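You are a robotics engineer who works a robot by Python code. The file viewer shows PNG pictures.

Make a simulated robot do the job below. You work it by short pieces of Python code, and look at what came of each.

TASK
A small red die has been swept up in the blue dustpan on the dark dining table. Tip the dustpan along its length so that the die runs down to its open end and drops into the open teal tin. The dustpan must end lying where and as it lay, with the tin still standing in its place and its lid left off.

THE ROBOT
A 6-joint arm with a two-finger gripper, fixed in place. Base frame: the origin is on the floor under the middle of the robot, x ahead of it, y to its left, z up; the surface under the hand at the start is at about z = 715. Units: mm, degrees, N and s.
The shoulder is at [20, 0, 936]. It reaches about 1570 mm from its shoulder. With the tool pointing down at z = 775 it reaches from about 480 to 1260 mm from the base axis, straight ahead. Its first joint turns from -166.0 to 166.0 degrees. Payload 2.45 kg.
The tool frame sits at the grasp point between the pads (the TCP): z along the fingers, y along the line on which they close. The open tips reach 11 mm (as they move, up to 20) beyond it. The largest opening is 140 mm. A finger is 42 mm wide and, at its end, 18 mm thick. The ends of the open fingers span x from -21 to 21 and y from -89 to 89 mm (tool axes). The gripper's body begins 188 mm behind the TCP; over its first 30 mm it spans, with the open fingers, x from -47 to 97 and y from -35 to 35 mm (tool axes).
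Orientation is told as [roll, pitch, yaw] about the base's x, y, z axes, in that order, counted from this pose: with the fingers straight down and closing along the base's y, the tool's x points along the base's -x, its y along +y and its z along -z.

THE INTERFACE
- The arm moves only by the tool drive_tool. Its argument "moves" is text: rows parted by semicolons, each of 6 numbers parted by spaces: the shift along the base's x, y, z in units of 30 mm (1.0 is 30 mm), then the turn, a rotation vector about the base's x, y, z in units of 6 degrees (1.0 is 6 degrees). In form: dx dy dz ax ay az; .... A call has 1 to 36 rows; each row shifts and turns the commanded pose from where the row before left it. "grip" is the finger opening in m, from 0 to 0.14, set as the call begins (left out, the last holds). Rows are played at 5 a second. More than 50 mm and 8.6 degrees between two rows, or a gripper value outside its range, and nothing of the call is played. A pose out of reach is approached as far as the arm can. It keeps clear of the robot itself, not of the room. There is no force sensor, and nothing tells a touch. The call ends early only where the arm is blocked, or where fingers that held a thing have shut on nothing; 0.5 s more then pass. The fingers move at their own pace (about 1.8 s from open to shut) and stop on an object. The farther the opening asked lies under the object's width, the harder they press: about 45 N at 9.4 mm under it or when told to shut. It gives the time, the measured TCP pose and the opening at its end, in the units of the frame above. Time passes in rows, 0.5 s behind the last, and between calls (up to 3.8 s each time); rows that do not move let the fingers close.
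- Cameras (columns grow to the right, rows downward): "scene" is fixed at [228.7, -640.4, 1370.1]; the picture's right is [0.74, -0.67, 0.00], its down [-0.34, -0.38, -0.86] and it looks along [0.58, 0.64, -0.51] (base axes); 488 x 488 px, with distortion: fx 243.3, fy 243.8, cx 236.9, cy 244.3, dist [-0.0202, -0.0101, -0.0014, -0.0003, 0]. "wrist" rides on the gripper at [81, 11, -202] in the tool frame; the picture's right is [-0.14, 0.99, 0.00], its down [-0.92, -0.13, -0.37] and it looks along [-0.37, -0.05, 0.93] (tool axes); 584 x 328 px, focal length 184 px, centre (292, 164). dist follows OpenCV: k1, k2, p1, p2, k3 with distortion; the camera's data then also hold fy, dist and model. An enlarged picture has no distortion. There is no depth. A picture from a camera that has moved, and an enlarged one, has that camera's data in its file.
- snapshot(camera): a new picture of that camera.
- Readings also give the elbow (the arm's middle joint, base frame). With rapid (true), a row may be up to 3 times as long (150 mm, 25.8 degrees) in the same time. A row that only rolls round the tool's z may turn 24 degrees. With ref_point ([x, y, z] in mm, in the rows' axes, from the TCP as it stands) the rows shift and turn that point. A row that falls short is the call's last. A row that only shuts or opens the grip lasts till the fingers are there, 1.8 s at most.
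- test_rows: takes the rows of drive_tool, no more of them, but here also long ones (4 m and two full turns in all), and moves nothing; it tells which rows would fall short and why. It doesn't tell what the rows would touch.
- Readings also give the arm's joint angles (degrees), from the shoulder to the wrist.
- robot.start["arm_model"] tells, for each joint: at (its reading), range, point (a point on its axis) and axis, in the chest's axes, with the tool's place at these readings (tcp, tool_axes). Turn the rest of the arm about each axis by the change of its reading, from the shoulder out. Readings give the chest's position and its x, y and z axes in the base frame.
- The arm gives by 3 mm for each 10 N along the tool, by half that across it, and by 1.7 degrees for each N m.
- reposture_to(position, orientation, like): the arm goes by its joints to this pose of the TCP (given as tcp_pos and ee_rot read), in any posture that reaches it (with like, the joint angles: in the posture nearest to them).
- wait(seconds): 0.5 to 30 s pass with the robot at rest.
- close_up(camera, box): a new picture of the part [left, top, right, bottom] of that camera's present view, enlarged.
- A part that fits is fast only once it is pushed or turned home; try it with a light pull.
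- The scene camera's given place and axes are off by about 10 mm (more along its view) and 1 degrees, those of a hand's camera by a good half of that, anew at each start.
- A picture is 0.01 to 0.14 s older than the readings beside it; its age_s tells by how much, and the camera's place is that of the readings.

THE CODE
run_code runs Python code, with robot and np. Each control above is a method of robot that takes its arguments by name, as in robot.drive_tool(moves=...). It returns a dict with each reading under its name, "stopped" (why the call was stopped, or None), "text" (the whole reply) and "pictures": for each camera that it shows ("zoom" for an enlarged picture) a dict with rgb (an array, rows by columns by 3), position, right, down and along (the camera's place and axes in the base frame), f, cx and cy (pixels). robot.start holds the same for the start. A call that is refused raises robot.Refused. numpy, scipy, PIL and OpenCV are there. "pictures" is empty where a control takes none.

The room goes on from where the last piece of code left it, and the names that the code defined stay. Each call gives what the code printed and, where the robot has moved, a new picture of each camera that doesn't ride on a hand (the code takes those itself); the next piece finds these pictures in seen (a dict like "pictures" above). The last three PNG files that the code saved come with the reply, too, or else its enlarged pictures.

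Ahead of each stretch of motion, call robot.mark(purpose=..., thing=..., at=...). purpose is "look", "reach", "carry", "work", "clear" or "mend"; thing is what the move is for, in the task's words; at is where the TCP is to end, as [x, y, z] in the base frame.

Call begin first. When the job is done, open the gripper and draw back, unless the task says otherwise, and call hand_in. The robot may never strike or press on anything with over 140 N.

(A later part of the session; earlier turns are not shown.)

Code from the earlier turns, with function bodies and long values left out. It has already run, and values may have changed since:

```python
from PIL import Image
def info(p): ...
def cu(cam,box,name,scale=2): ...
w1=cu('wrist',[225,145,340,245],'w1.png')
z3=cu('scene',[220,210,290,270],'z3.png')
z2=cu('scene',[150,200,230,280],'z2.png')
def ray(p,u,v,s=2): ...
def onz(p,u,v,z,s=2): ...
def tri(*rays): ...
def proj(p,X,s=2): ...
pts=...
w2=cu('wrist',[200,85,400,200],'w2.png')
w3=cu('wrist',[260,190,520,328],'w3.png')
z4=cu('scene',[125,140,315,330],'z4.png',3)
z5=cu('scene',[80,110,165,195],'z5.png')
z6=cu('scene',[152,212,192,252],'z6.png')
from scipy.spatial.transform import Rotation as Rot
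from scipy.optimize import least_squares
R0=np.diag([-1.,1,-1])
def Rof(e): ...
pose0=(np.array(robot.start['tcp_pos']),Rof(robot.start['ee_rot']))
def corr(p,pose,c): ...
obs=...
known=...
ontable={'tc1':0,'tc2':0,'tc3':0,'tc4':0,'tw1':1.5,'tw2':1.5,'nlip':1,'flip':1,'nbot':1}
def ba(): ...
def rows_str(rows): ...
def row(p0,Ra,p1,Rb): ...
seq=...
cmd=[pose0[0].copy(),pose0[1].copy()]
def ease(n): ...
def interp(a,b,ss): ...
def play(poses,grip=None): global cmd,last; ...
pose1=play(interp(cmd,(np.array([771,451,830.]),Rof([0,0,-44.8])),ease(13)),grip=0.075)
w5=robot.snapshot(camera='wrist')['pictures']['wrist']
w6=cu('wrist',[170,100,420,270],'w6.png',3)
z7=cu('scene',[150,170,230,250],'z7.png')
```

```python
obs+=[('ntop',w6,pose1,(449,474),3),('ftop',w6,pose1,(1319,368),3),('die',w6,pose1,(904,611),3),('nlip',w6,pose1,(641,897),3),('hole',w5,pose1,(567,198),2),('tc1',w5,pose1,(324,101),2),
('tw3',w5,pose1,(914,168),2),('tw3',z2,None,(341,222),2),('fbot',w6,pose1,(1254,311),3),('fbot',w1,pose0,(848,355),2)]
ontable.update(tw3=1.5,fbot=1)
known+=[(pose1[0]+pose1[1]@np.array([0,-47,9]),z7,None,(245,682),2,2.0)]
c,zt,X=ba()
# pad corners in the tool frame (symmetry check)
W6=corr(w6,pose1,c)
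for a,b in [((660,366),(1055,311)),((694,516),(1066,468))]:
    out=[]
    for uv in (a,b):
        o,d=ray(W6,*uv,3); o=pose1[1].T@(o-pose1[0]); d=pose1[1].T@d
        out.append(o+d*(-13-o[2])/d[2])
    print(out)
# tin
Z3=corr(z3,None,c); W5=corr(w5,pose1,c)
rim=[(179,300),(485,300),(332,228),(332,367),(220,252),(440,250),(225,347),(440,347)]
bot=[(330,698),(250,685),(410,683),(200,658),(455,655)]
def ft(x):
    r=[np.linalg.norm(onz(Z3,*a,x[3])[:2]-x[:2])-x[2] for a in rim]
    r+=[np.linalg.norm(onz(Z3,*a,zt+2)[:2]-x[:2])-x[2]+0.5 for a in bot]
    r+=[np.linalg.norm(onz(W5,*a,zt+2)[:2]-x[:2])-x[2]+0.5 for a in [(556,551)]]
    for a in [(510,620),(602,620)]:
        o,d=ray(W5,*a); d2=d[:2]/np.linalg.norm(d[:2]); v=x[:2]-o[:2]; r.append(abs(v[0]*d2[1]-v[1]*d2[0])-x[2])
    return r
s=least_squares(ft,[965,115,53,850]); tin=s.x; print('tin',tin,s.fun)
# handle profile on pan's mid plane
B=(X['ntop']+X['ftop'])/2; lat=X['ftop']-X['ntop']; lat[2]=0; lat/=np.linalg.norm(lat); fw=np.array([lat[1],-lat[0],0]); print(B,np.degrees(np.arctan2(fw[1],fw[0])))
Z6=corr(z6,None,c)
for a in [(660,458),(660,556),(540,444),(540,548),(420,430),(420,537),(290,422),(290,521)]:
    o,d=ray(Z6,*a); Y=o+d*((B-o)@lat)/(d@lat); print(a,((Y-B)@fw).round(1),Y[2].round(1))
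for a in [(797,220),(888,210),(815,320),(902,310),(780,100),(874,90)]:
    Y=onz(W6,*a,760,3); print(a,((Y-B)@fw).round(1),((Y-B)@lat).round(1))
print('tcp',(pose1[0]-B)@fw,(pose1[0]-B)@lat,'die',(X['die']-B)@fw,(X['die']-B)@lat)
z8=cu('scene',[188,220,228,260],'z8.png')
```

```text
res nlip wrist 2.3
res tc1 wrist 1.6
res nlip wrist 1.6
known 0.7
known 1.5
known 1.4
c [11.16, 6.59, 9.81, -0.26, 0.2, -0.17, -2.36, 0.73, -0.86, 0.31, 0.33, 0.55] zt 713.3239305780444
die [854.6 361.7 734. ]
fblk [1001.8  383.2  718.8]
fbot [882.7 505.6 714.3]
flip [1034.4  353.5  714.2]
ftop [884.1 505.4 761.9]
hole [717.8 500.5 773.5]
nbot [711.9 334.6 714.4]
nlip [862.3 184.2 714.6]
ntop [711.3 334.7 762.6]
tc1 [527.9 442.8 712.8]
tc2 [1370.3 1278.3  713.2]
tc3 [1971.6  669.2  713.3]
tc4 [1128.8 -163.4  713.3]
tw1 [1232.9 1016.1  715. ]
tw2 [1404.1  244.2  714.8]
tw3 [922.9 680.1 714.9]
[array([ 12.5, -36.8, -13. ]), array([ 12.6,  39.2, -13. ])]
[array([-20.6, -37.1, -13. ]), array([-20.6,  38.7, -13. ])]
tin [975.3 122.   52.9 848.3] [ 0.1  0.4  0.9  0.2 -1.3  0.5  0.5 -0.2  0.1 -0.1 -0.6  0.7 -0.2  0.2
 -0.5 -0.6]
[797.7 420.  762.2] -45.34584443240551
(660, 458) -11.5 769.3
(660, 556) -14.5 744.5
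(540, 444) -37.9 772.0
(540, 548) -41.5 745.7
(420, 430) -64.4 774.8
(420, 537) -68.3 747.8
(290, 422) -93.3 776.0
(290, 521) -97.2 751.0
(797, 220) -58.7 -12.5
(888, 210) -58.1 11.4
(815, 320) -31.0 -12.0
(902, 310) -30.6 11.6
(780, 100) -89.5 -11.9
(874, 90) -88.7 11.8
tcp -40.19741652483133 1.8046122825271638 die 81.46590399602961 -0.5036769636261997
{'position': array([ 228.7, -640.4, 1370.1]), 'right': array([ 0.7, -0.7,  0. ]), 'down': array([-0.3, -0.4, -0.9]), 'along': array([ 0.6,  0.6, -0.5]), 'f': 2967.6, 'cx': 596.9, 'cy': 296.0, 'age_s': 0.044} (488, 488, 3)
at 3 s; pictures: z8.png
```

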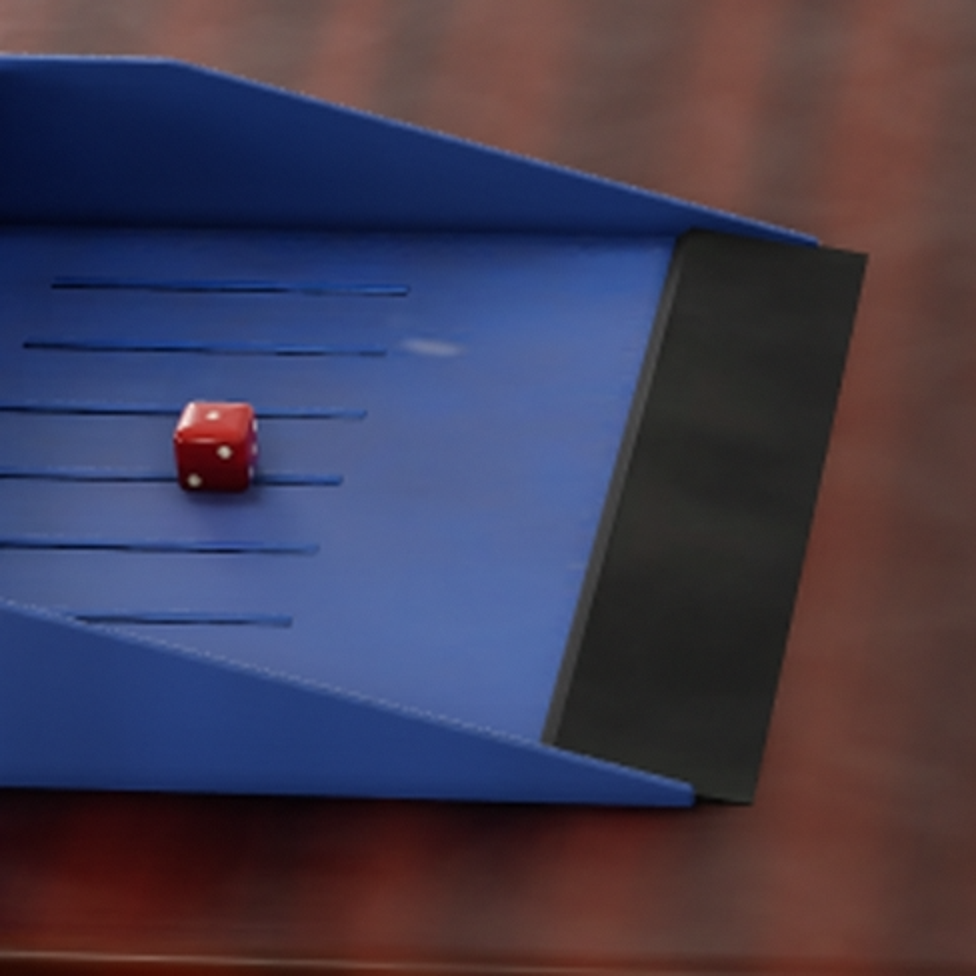

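```python
G=B-40*fw+0.3*lat; G[2]=758.5
print(G)
yaw=-45.2
robot.mark(purpose="reach",thing="blue dustpan's handle",at=G.round(0).tolist())
off=cmd[0]-pose1[0]; print(off)
Gc=(G+off*np.array([1,1,.5]),Rof([0,0,yaw]))
p=play(interp(cmd,Gc,ease(7)))
last=robot.drive_tool(moves="0 0 0 0 0 0",grip=0.0); print(last['text'])
poseG=(np.array(last['tcp_pos']),Rof(last['ee_rot']))
w7=robot.snapshot(camera='wrist')['pictures']['wrist']
Image.fromarray(w7['rgb']).resize((1168,656),Image.BICUBIC).save('w7.png')
z9=cu('scene',[150,200,230,280],'z9.png')
```

```text
[769.8 448.7 758.5]
[0.3 1.1 1.2]
None 5.5 [769.4, 449.9, 759.5] [0.0, 0.2, -44.8] 75.3 [-31.6, 36.6, 0.0, 101.9, -0.6, 40.6, 77.1]
t: 7.0
tcp_pos: [769.6, 449.5, 759.4]
ee_rot: [0.0, -0.1, -45.3]
finger_gap: 21.8
joint angles: [-31.8, 36.6, 0.0, 102.0, -1.3, 40.4, 78.1]
elbow: [409.3, 239.9, 1472.4]
joints allow a turn about the tool's z of: [90.0, -250.0]
chest position: [19.2, -1.1, 941.7]
chest axes: [[0.9998, 0.0005, -0.0205], [-0.0005, 1.0, 0.0008], [0.0205, -0.0008, 0.9998]]
{'position': array([ 228.7, -640.4, 1370.1]), 'right': array([ 0.7, -0.7,  0. ]), 'down': array([-0.3, -0.4, -0.9]), 'along': array([ 0.6,  0.6, -0.5]), 'f': 1478.4, 'cx': 529.8, 'cy': 269.6, 'age_s': 0.02} (488, 488, 3)
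at 7 s; pictures: scene, w7.png, z9.png
```

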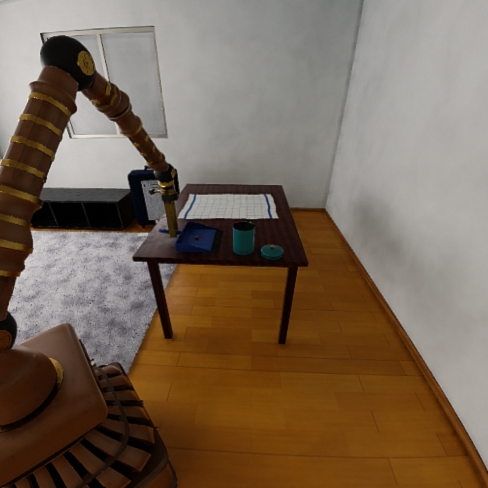

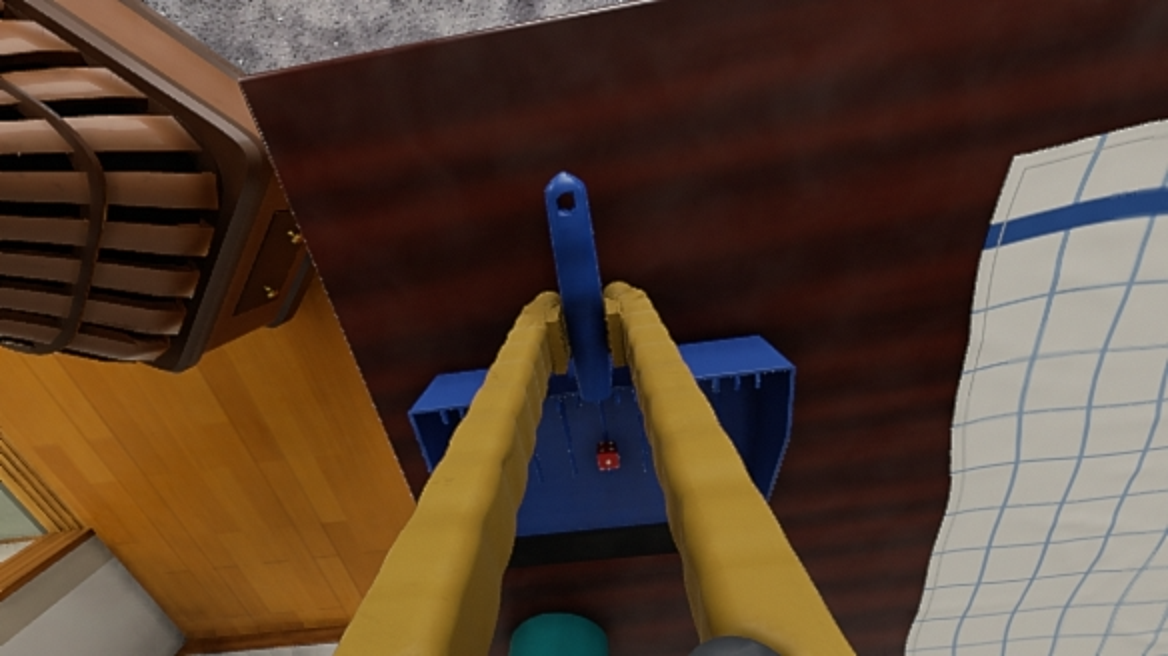

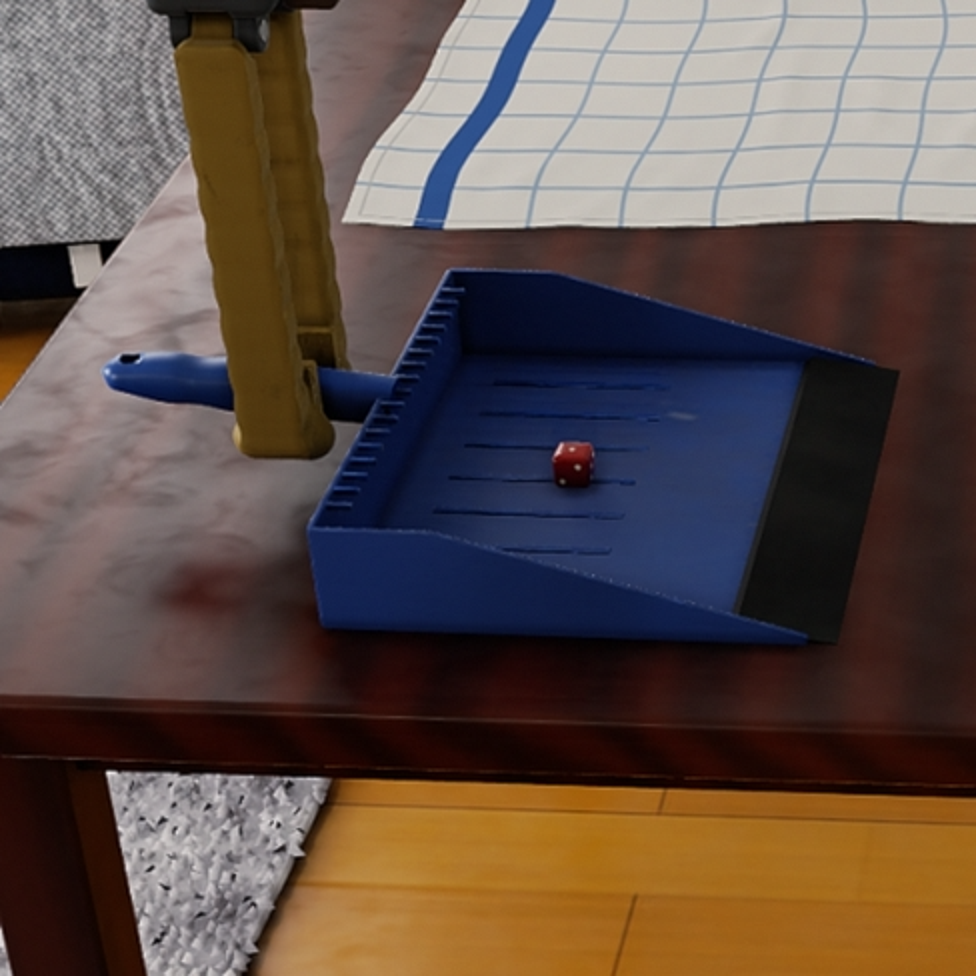

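```python
w7z=cu('wrist',[190,150,410,300],'w7z.png')
L0=(X['nlip']+X['flip'])/2
Lt=poseG[1].T@(L0-poseG[0]); print('lip in tool',Lt)
T=np.r_[tin[:2],tin[3]]
Lp=T-18*fw+np.array([0,0,30.])
Pp=Gc[0]+Lp-L0; print(Pp,(Lp-L0)@fw,(Lp-L0)@lat)
robot.mark(purpose="carry",thing="blue dustpan with the red die, to the teal tin",at=Pp.round(0).tolist())
pose2=play(interp(cmd,(Gc[0]+np.array([0,0,45.])-4*lat,Gc[1]),ease(6)))
w8z=cu('wrist',[190,150,410,300],'w8z.png')
z10=cu('scene',[150,200,230,280],'z10.png')
```

```text
{'position': array([720.7, 516.8, 960.2]), 'right': array([0.8, 0.6, 0. ]), 'down': array([ 0.6, -0.7,  0.4]), 'along': array([ 0.2, -0.3, -0.9]), 'f': 401.8, 'cx': 274.5, 'cy': 30.6, 'age_s': 0.015} (328, 584, 3)
lip in tool [-254.1   -0.    45.4]
[784.4 315.7 923. ] 105.42553036034165 -84.04478040671192
None 8.5 [766.1, 447.5, 803.9] [0.0, 0.0, -45.4] 21.8 [-31.7, 33.9, 0.0, 101.4, -0.9, 43.8, 77.8]
{'position': array([ 718.1,  514.2, 1005.7]), 'right': array([0.8, 0.6, 0. ]), 'down': array([ 0.6, -0.7,  0.4]), 'along': array([ 0.2, -0.3, -0.9]), 'f': 401.8, 'cx': 274.5, 'cy': 30.6, 'age_s': 0.039} (328, 584, 3)
{'position': array([ 228.7, -640.4, 1370.1]), 'right': array([ 0.7, -0.7,  0. ]), 'down': array([-0.3, -0.4, -0.9]), 'along': array([ 0.6,  0.6, -0.5]), 'f': 1478.4, 'cx': 529.8, 'cy': 269.6, 'age_s': 0.044} (488, 488, 3)
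at 9 s; pictures: scene, w7z.png, w8z.png, z10.png
```

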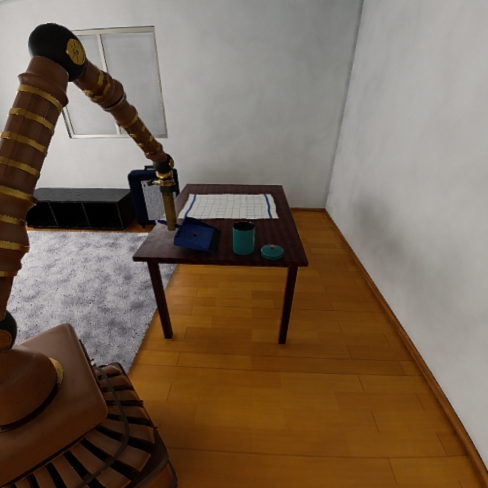

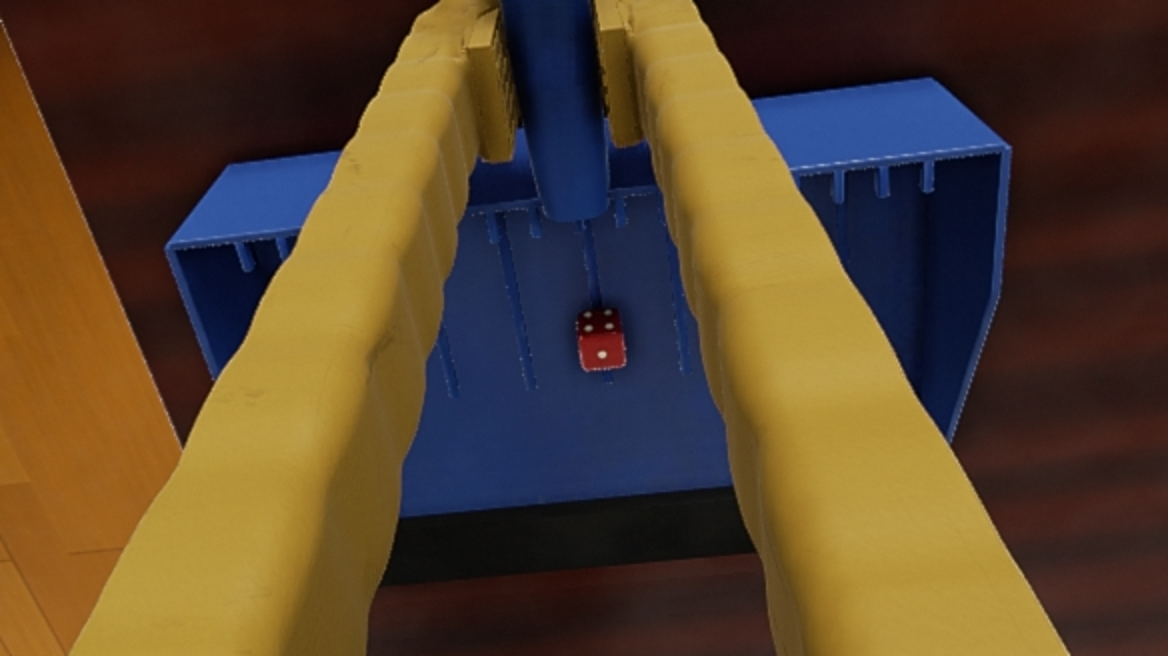

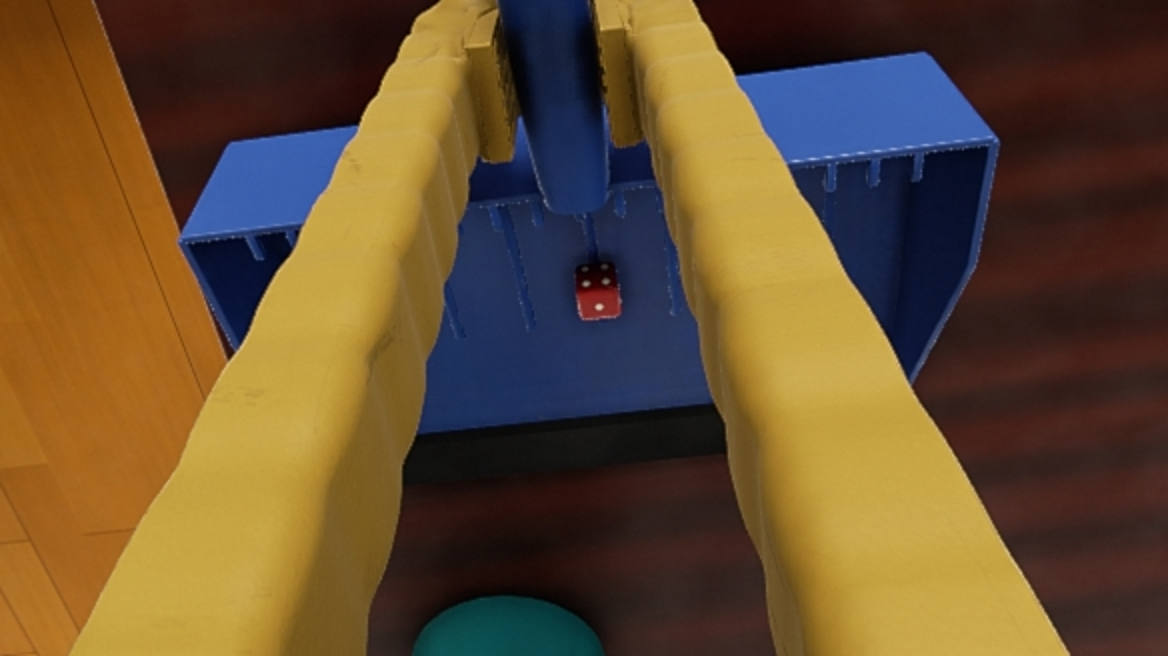

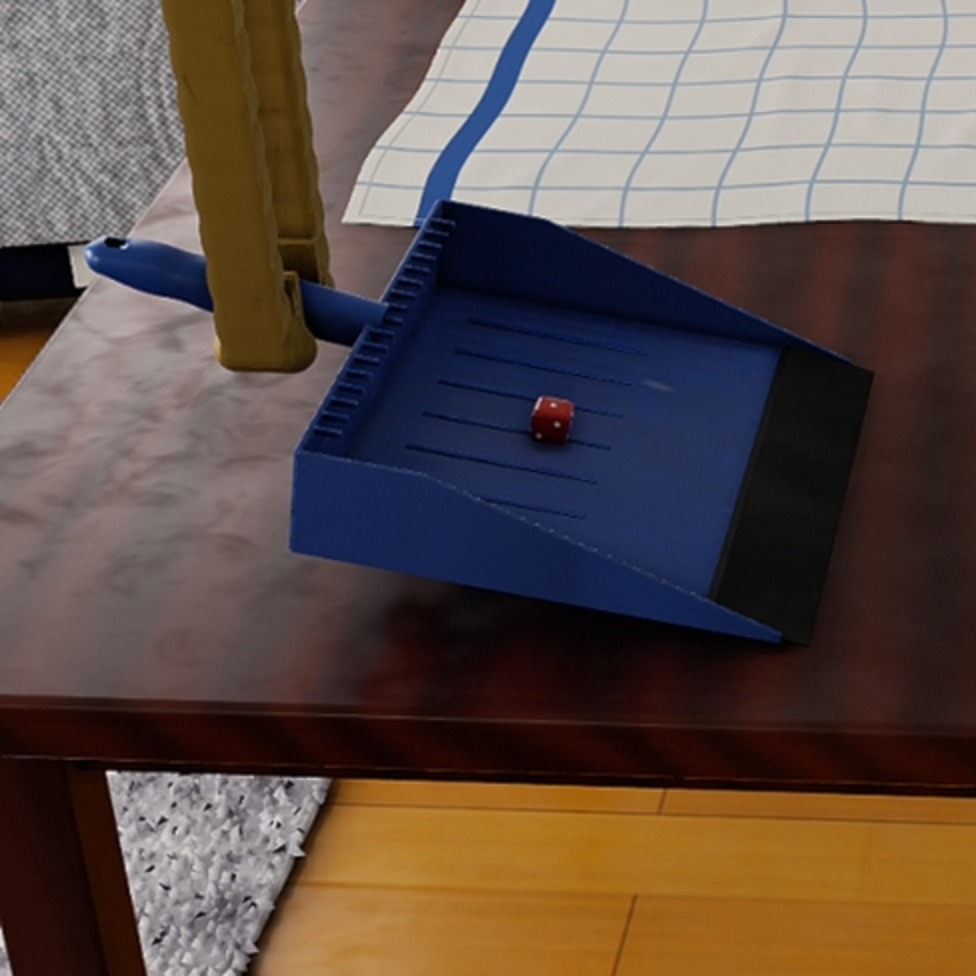

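```python
z11=cu('scene',[157,210,189,242],'z11.png')
w9=cu('wrist',[240,80,350,210],'w9.png')
w8=robot.snapshot(camera='wrist')['pictures']['wrist']
Image.fromarray(w8['rgb']).resize((1168,656),Image.BICUBIC).save('w8.png')
def fitpan(ob,x0=np.zeros(6)):
    # pan moved: rotation about G (rotvec in fw,lat,up) and shift (fw,lat,up)
    A=np.c_[fw,lat,[0,0,1]]
    def tf(x,Y): return G+A@x[:3]+Rot.from_rotvec(A@np.radians(x[3:])).apply(Y-G)
    def f(x):
        r=[]
        for n,p,pose,uv,s in ob:
            o,d=ray(corr(p,pose,c),*uv,s); r+=list(np.cross(tf(x,X[n])-o,d))
        return r
    s=least_squares(f,x0); print('pan',s.x.round(2).tolist(),'rms',np.sqrt(np.mean(s.fun**2)*3).round(2)); return s.x,(lambda Y:tf(s.x,Y))
xa,ta=fitpan([('ntop',w7z,poseG,(165,245),2),('ftop',w7z,poseG,(1011,146),2),('nbot',w7z,poseG,(229,164),2),('fbot',w7z,poseG,(932,78),2),('die',w7z,poseG,(602,354),2),('hole',w7,poseG,(566,201),2),('nlip',z9,None,(836,643),2),('flip',z9,None,(899,370),2),('ntop',z9,None,(309,527),2),('ftop',z9,None,(449,269),2),('hole',z9,None,(130,358),2)])
xb,tb=fitpan([('ntop',w8z,pose2,(178,240),2),('ftop',w8z,pose2,(999,140),2),('nbot',w8z,pose2,(231,142),2),('fbot',w8z,pose2,(925,52),2),('die',w8z,pose2,(599,307),2),('nlip',z10,None,(807,645),2),('flip',z10,None,(874,373),2),('ntop',z10,None,(295,451),2),('ftop',z10,None,(440,199),2),('hole',z10,None,(115,242),2)])
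A=np.c_[fw,lat,[0,0,1]]
print(A.T@(poseG[0]-G),A.T@(pose2[0]-G),'lip',tb(L0))
```

```text
{'position': array([ 228.7, -640.4, 1370.1]), 'right': array([ 0.7, -0.7,  0. ]), 'down': array([-0.3, -0.4, -0.9]), 'along': array([ 0.6,  0.6, -0.5]), 'f': 3217.4, 'cx': 1089.6, 'cy': 485.3, 'age_s': 0.044} (488, 488, 3)
{'position': array([ 718.1,  514.2, 1005.7]), 'right': array([0.8, 0.6, 0. ]), 'down': array([ 0.6, -0.7,  0.4]), 'along': array([ 0.2, -0.3, -0.9]), 'f': 463.6, 'cx': 284.4, 'cy': 211.9, 'age_s': 0.039} (328, 584, 3)
pan [-0.28, 2.97, -0.26, 0.18, 0.03, -0.55] rms 0.64
pan [0.71, -0.84, 45.39, 0.11, 10.44, -0.47] rms 0.5
[-0.7  0.4  0.9] [-1.7 -3.5 45.4] lip [938.3 275.1 714.6]
at 9 s; pictures: z11.png, w9.png, w8.png
```

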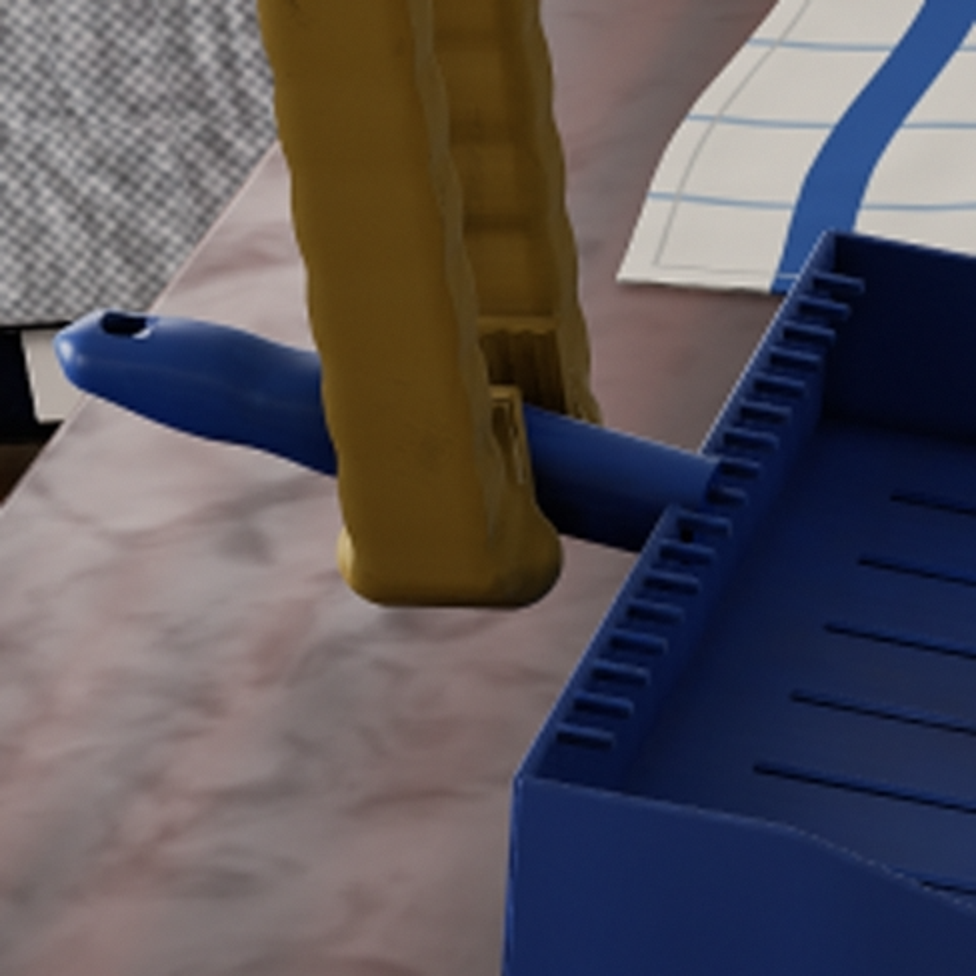

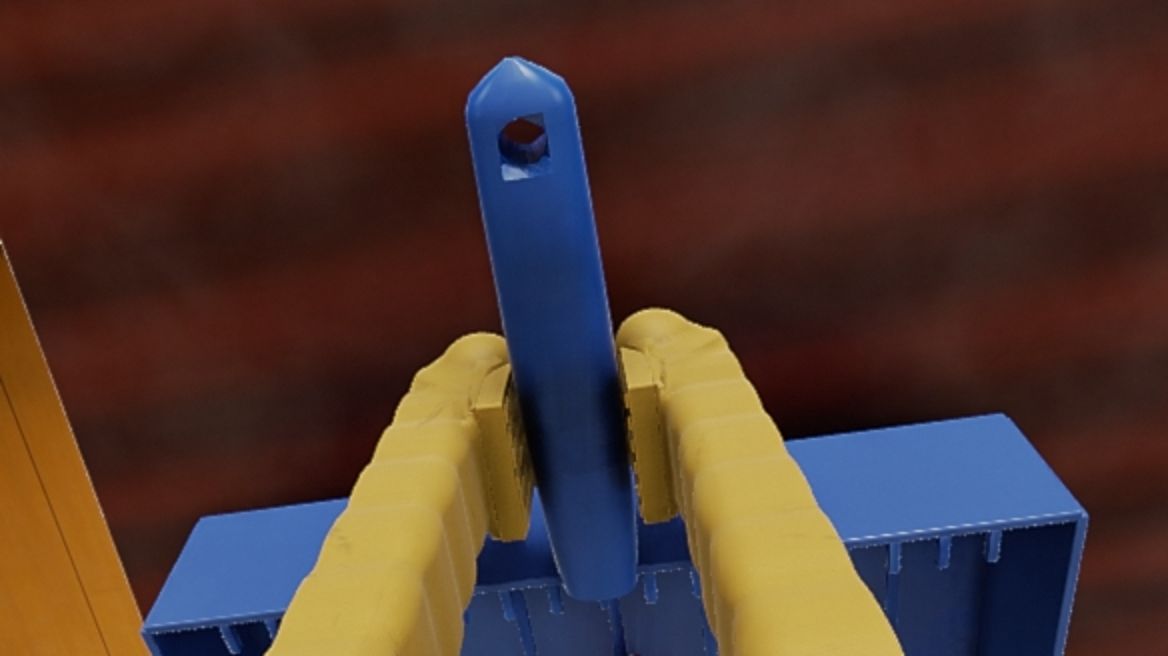

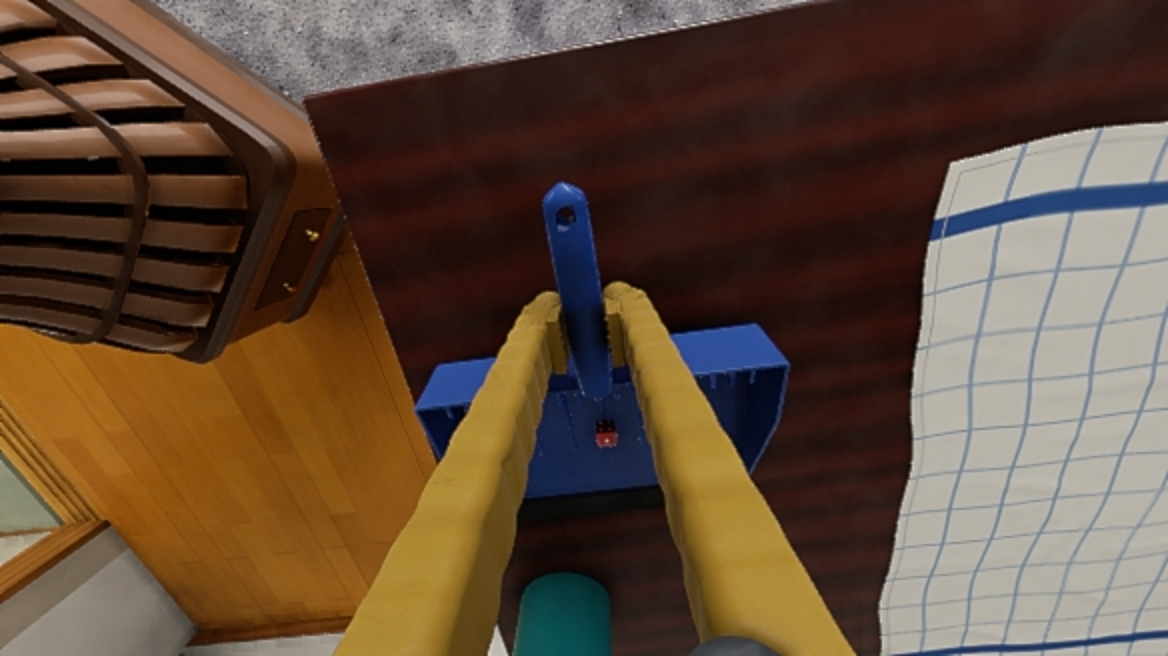

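```python
xa2,_=fitpan([('ntop',w7z,poseG,(165,245),2),('ftop',w7z,poseG,(1011,146),2),('nbot',w7z,poseG,(229,164),2),('fbot',w7z,poseG,(932,78),2),('die',w7z,poseG,(602,354),2),('hole',w7,poseG,(566,201),2)])
xb2,_=fitpan([('ntop',w7z,poseG,(178,240),2),('ftop',w7z,poseG,(999,140),2),('nbot',w7z,poseG,(231,142),2),('fbot',w7z,poseG,(925,52),2),('die',w7z,poseG,(599,307),2),('hole',w7,poseG,(566,215),2)])
Z11=corr(z11,None,c); W9=corr(w9,pose2,c)
for a,b in [((556,330),(644,523)),((521,388),(527,538))]:
    Y,e=tri(ray(Z11,*a),ray(W9,*b)); print('pad top front',A.T@(Y-pose2[0]),e)
for a,l in [((562,560),-20),((338,548),-20),((450,607),-20),((525,483),-12)]:
    o,d=ray(Z11,*a); Y=o+d*((pose2[0]+l*lat-o)@lat)/(d@lat); print(a,A.T@(Y-pose2[0]))
for z in (-13,-20,-25):
  print(z,[A.T@(onz(W9,*a,pose2[0][2]-z)-pose2[0]) for a in [(503,403),(527,538),(628,390),(644,523)]])
print(robot.start['arm_model']['tcp'])
```

```text
pan [-0.72, 2.74, -0.35, 0.39, -0.19, -0.59] rms 0.41
pan [1.24, 2.78, 0.04, 0.3, 9.8, -0.33] rms 0.36
pad top front [15.7 14.6 23.1] [0.0, 0.0]
pad top front [ 15.8 -11.2  22.8] [0.0, 0.0]
(562, 560) [ 21.9 -20.  -10.5]
(338, 548) [-22.8 -20.   -9. ]
(450, 607) [ -2.1 -20.  -21.6]
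(525, 483) [ 14.  -12.    2.3]
-13 [array([-12.5, -12.2,  13. ]), array([ 20.9, -12.5,  13. ]), array([-11.5,  15.1,  13. ]), array([21. , 14.7, 13. ])]
-20 [array([-15. , -11.3,  20. ]), array([ 17.3, -11.5,  20. ]), array([-14.,  15.,  20.]), array([17.3, 14.6, 20. ])]
-25 [array([-16.7, -10.6,  25. ]), array([ 14.6, -10.8,  25. ]), array([-15.8,  15. ,  25. ]), array([14.7, 14.6, 25. ])]
[543.5, 438.8, 161.8]
at 9 s; pictures: none, as the robot has not moved
```

```python
G2=B-20.5*fw-2.5*lat; G2[2]=743.5
robot.mark(purpose="mend",thing="blue dustpan: lay it flat and grip its handle at the root",at=G2.round(0).tolist())
p=play(interp(cmd,(Gc[0]-3*lat,Gc[1]),ease(6)))
last=robot.drive_tool(moves="0 0 0 0 0 0",grip=0.040); print(last['finger_gap'])
pose3=(np.array(last['tcp_pos']),Rof(last['ee_rot']))
w10=cu('wrist',[190,150,410,300],'w10.png')
z12=cu('scene',[150,200,230,280],'z12.png')
```

```text
None 10.1 [766.1, 447.8, 759.6] [0.0, -0.1, -45.2] 21.8 [-31.7, 36.4, 0.0, 102.4, -1.2, 40.2, 77.9]
39.5
{'position': array([719.2, 515.1, 960.8]), 'right': array([0.8, 0.6, 0. ]), 'down': array([ 0.6, -0.7,  0.4]), 'along': array([ 0.2, -0.3, -0.9]), 'f': 401.8, 'cx': 274.5, 'cy': 30.6, 'age_s': 0.035} (328, 584, 3)
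{'position': array([ 228.7, -640.4, 1370.1]), 'right': array([ 0.7, -0.7,  0. ]), 'down': array([-0.3, -0.4, -0.9]), 'along': array([ 0.6,  0.6, -0.5]), 'f': 1478.4, 'cx': 529.8, 'cy': 269.6, 'age_s': 0.04} (488, 488, 3)
at 11 s; pictures: scene, w10.png, z12.png
```

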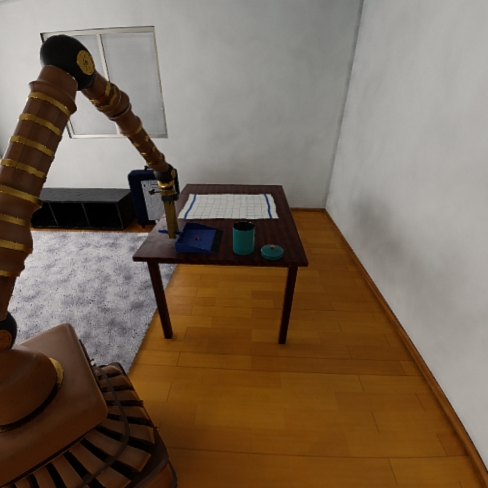

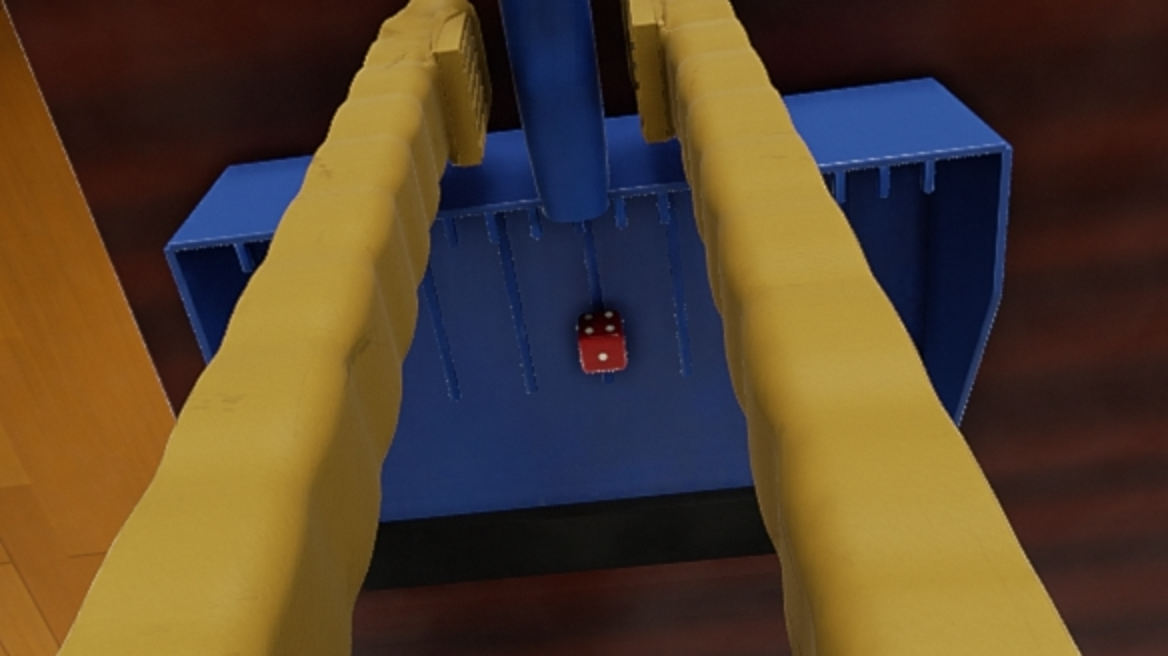

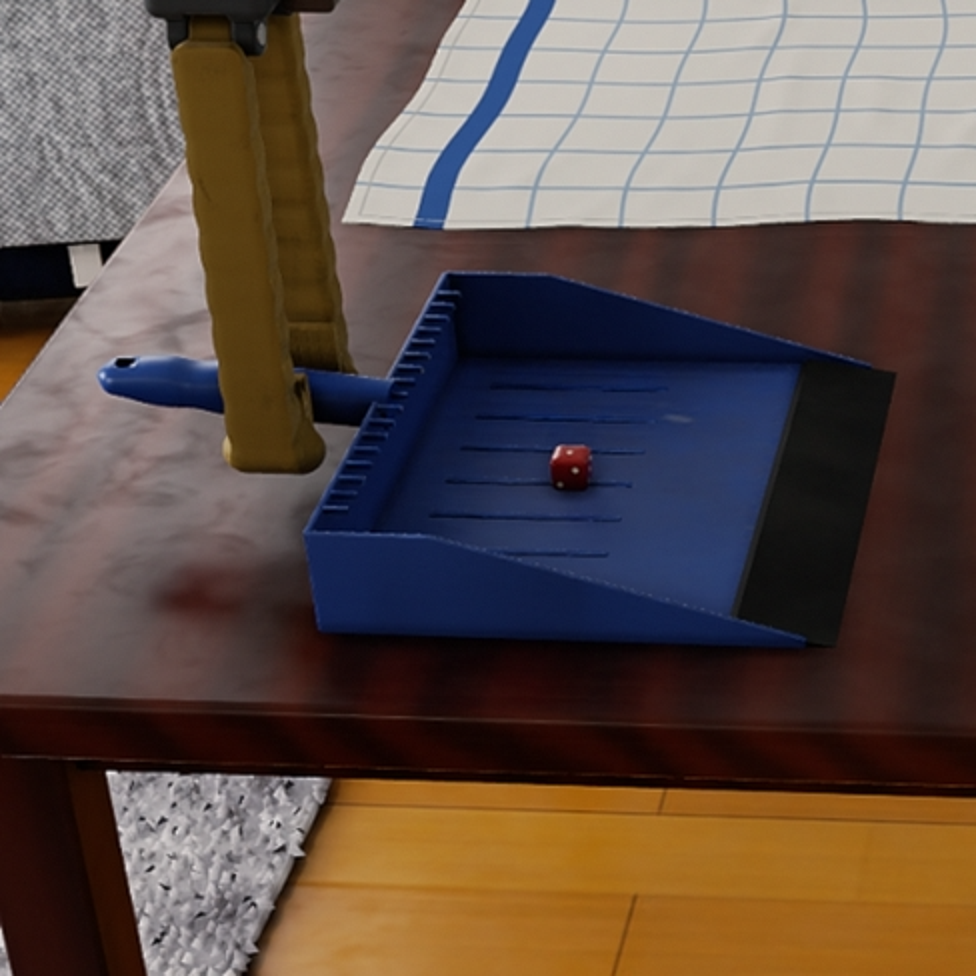

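```python
Gc2=(cmd[0]+20*fw+np.array([0,0,-15.5]),cmd[1].copy())
p=play(interp(cmd,Gc2,ease(5)))
last=robot.drive_tool(moves="0 0 0 0 0 0",grip=0.0); print(last['finger_gap'],last['tcp_pos'],last['ee_rot'])
poseG2=(np.array(last['tcp_pos']),Rof(last['ee_rot']))
w11=cu('wrist',[190,150,410,300],'w11.png')
z13=cu('scene',[150,200,230,280],'z13.png')
```

```text
None 12.4 [781.9, 433.4, 743.2] [-0.1, 0.1, -45.2] 39.5 [-30.4, 37.7, 0.0, 101.9, -0.9, 39.5, 76.4]
18.0 [781.7, 433.1, 742.9] [-0.1, 0.2, -45.2]
{'position': array([733.4, 499.7, 944. ]), 'right': array([ 0.8,  0.6, -0. ]), 'down': array([ 0.6, -0.7,  0.4]), 'along': array([ 0.2, -0.3, -0.9]), 'f': 401.8, 'cx': 274.5, 'cy': 30.6, 'age_s': 0.03} (328, 584, 3)
{'position': array([ 228.7, -640.4, 1370.1]), 'right': array([ 0.7, -0.7,  0. ]), 'down': array([-0.3, -0.4, -0.9]), 'along': array([ 0.6,  0.6, -0.5]), 'f': 1478.4, 'cx': 529.8, 'cy': 269.6, 'age_s': 0.035} (488, 488, 3)
at 14 s; pictures: scene, w11.png, z13.png
```

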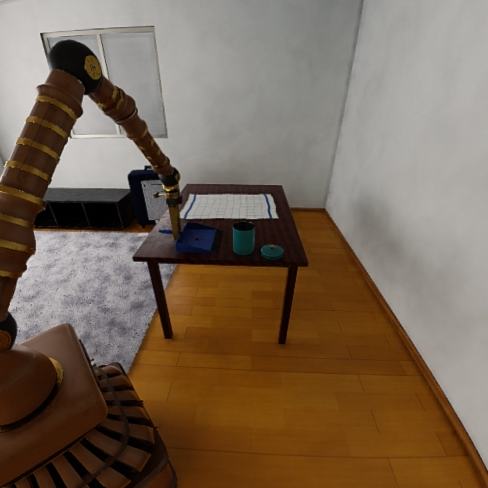

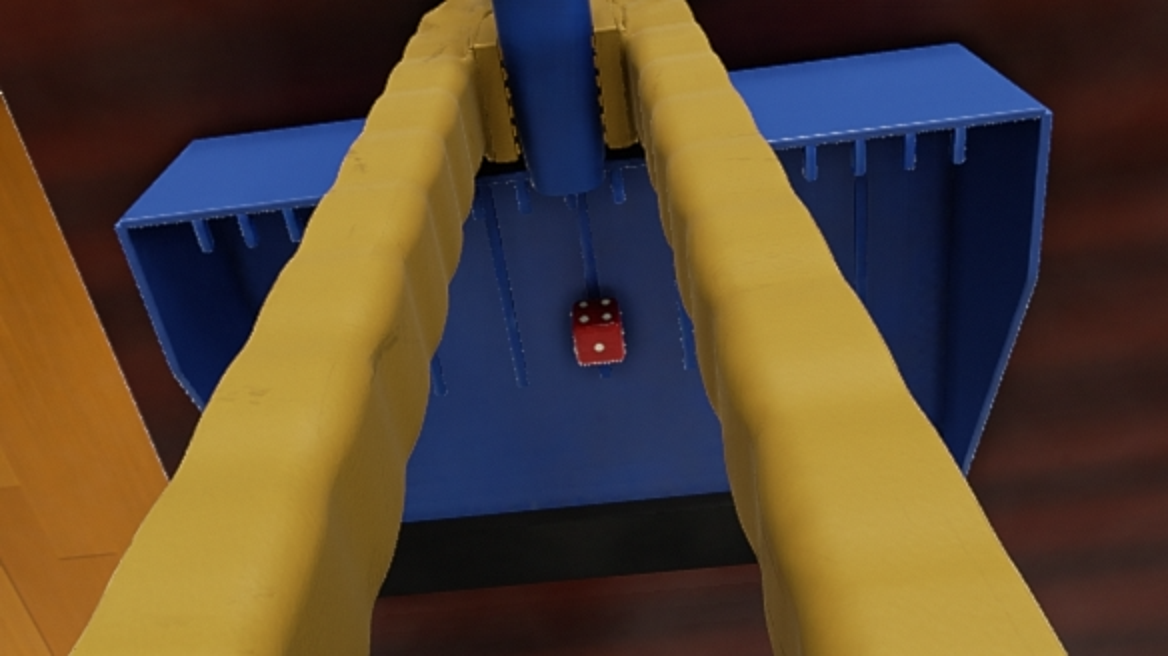

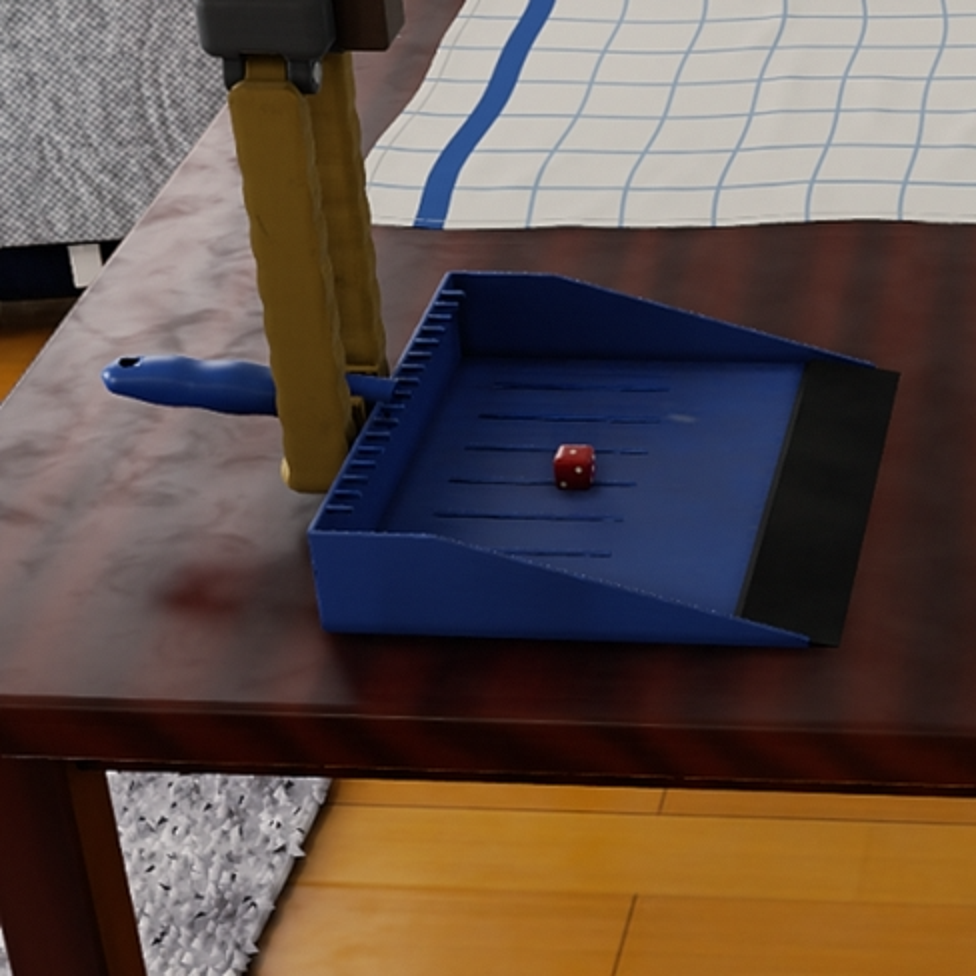

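```python
def pitchR(deg): return Rot.from_rotvec(lat*np.radians(deg)).as_matrix()
Pp=Gc2[0]+Lp-L0
robot.mark(purpose="carry",thing="blue dustpan with the red die, to the teal tin",at=Pp.round(0).tolist())
pose4=play(interp(cmd,(Gc2[0]+np.array([0,0,40.])-4*lat,pitchR(-2)@Gc2[1]),ease(6)))
w12=cu('wrist',[190,150,410,300],'w12.png')
z14=cu('scene',[150,200,230,280],'z14.png')
```

```text
None 15.3 [778.2, 430.3, 784.1] [-0.2, -1.7, -45.3] 18.0 [-31.0, 35.0, 0.0, 101.8, -3.5, 42.1, 79.0]
{'position': array([725.4, 501.1, 982.7]), 'right': array([ 0.8,  0.6, -0. ]), 'down': array([ 0.6, -0.7,  0.4]), 'along': array([ 0.2, -0.3, -0.9]), 'f': 401.8, 'cx': 274.5, 'cy': 30.6, 'age_s': 0.028} (328, 584, 3)
{'position': array([ 228.7, -640.4, 1370.1]), 'right': array([ 0.7, -0.7,  0. ]), 'down': array([-0.3, -0.4, -0.9]), 'along': array([ 0.6,  0.6, -0.5]), 'f': 1478.4, 'cx': 529.8, 'cy': 269.6, 'age_s': 0.033} (488, 488, 3)
at 15 s; pictures: scene, w12.png, z14.png
```

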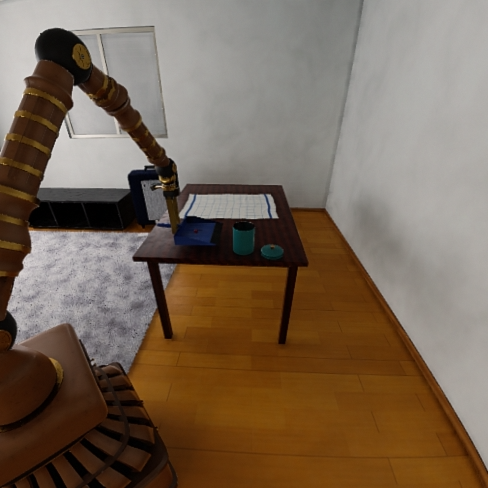

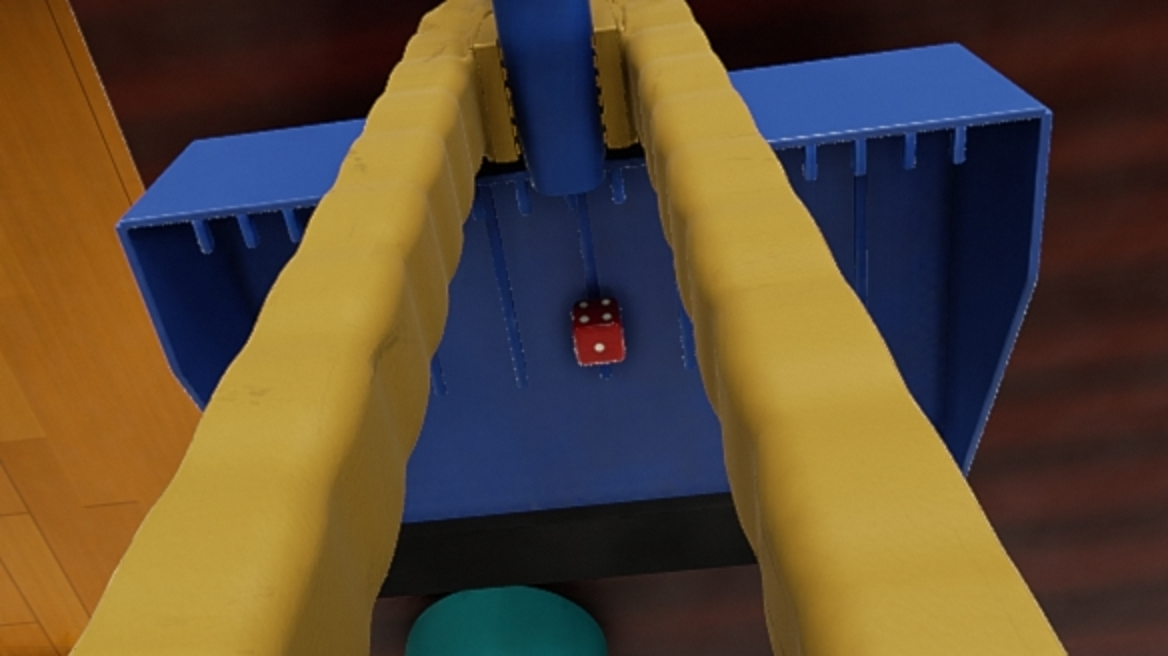

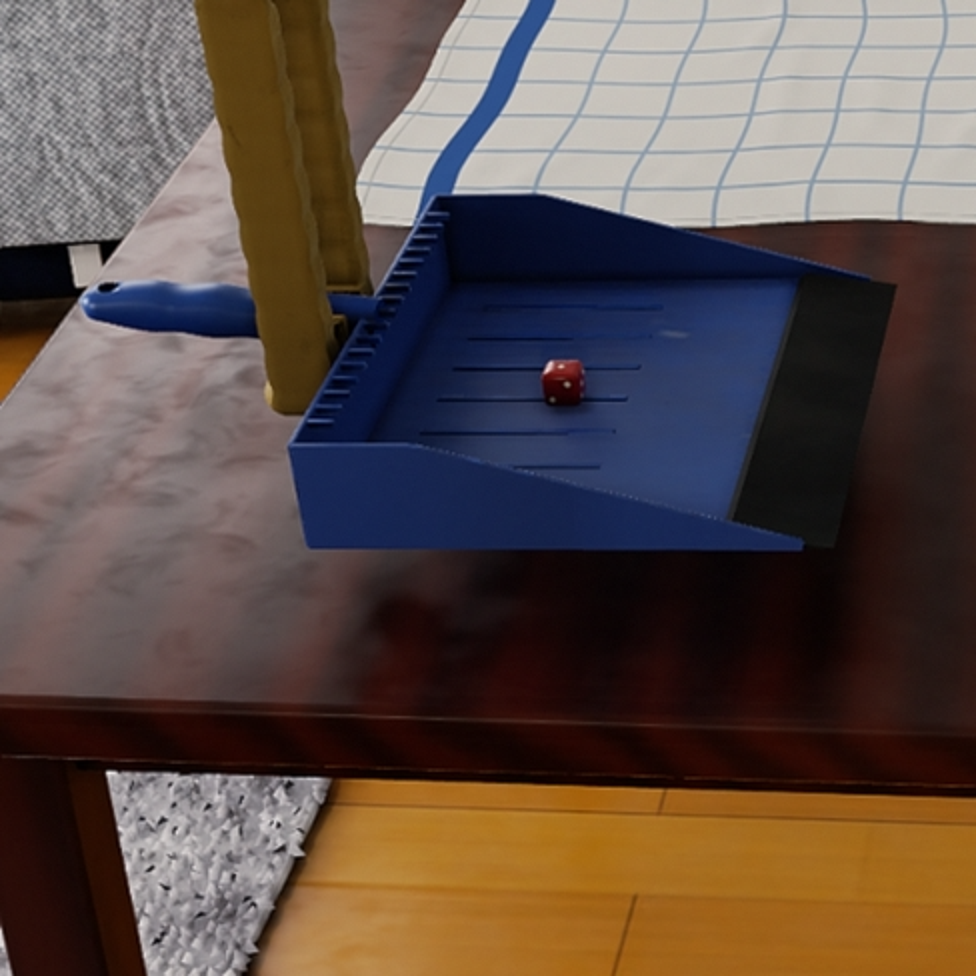

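```python
Lc=L0+1*fw
def from_lip(Lw,deg): 
    Rr=pitchR(deg); return (Lw+Rr@(Gc2[0]-Lc),Rr@Gc2[1])
def lip_of(pose): return pose[0]+pose[1]@Gc2[1].T@(Lc-Gc2[0])
def bez(Ps,t): return (1-t)**3*Ps[0]+3*(1-t)**2*t*Ps[1]+3*(1-t)*t*t*Ps[2]+t**3*Ps[3]
def W(f,l,z): Y=L0+f*fw+l*lat; Y[2]=z; return Y
Lp=T-20*fw+np.array([0,0,15.])
Ps=[lip_of(cmd),W(0,-25,850),W(25,-80,892),Lp]
ss=ease(15)
print([(A.T@(bez(Ps,t)-T)).round(0).tolist() for t in ss])
poses=[from_lip(bez(Ps,t),-2+7*t*t) for t in ss]
robot.mark(purpose="carry",thing="blue dustpan with the red die, to the teal tin",at=poses[-1][0].round(0).tolist())
pose5=play(poses)
w13=cu('wrist',[190,178,410,328],'w13.png')
z15=cu('scene',[185,185,275,275],'z15.png')
```

```text
[[-122.0, 79.0, -82.0], [-122.0, 77.0, -73.0], [-121.0, 72.0, -60.0], [-120.0, 66.0, -44.0], [-117.0, 58.0, -27.0], [-112.0, 49.0, -11.0], [-105.0, 39.0, 2.0], [-96.0, 29.0, 13.0], [-84.0, 20.0, 20.0], [-71.0, 12.0, 24.0], [-56.0, 6.0, 24.0], [-43.0, 3.0, 22.0], [-31.0, 1.0, 19.0], [-23.0, 0.0, 16.0], [-20.0, -0.0, 15.0]]
None 18.7 [796.5, 298.9, 912.7] [-0.1, 4.8, -45.2] 18.0 [-20.0, 26.6, 0.0, 101.1, 4.8, 53.4, 62.2]
{'position': array([ 759.5,  353.5, 1119.6]), 'right': array([ 0.8,  0.6, -0. ]), 'down': array([ 0.6, -0.8,  0.3]), 'along': array([ 0.2, -0.2, -1. ]), 'f': 401.8, 'cx': 274.5, 'cy': -30.6, 'age_s': 0.039} (328, 584, 3)
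{'position': array([ 228.7, -640.4, 1370.1]), 'right': array([ 0.7, -0.7,  0. ]), 'down': array([-0.3, -0.4, -0.9]), 'along': array([ 0.6,  0.6, -0.5]), 'f': 1317.5, 'cx': 281.2, 'cy': 321.2, 'age_s': 0.044} (488, 488, 3)
at 19 s; pictures: scene, w13.png, z15.png
```

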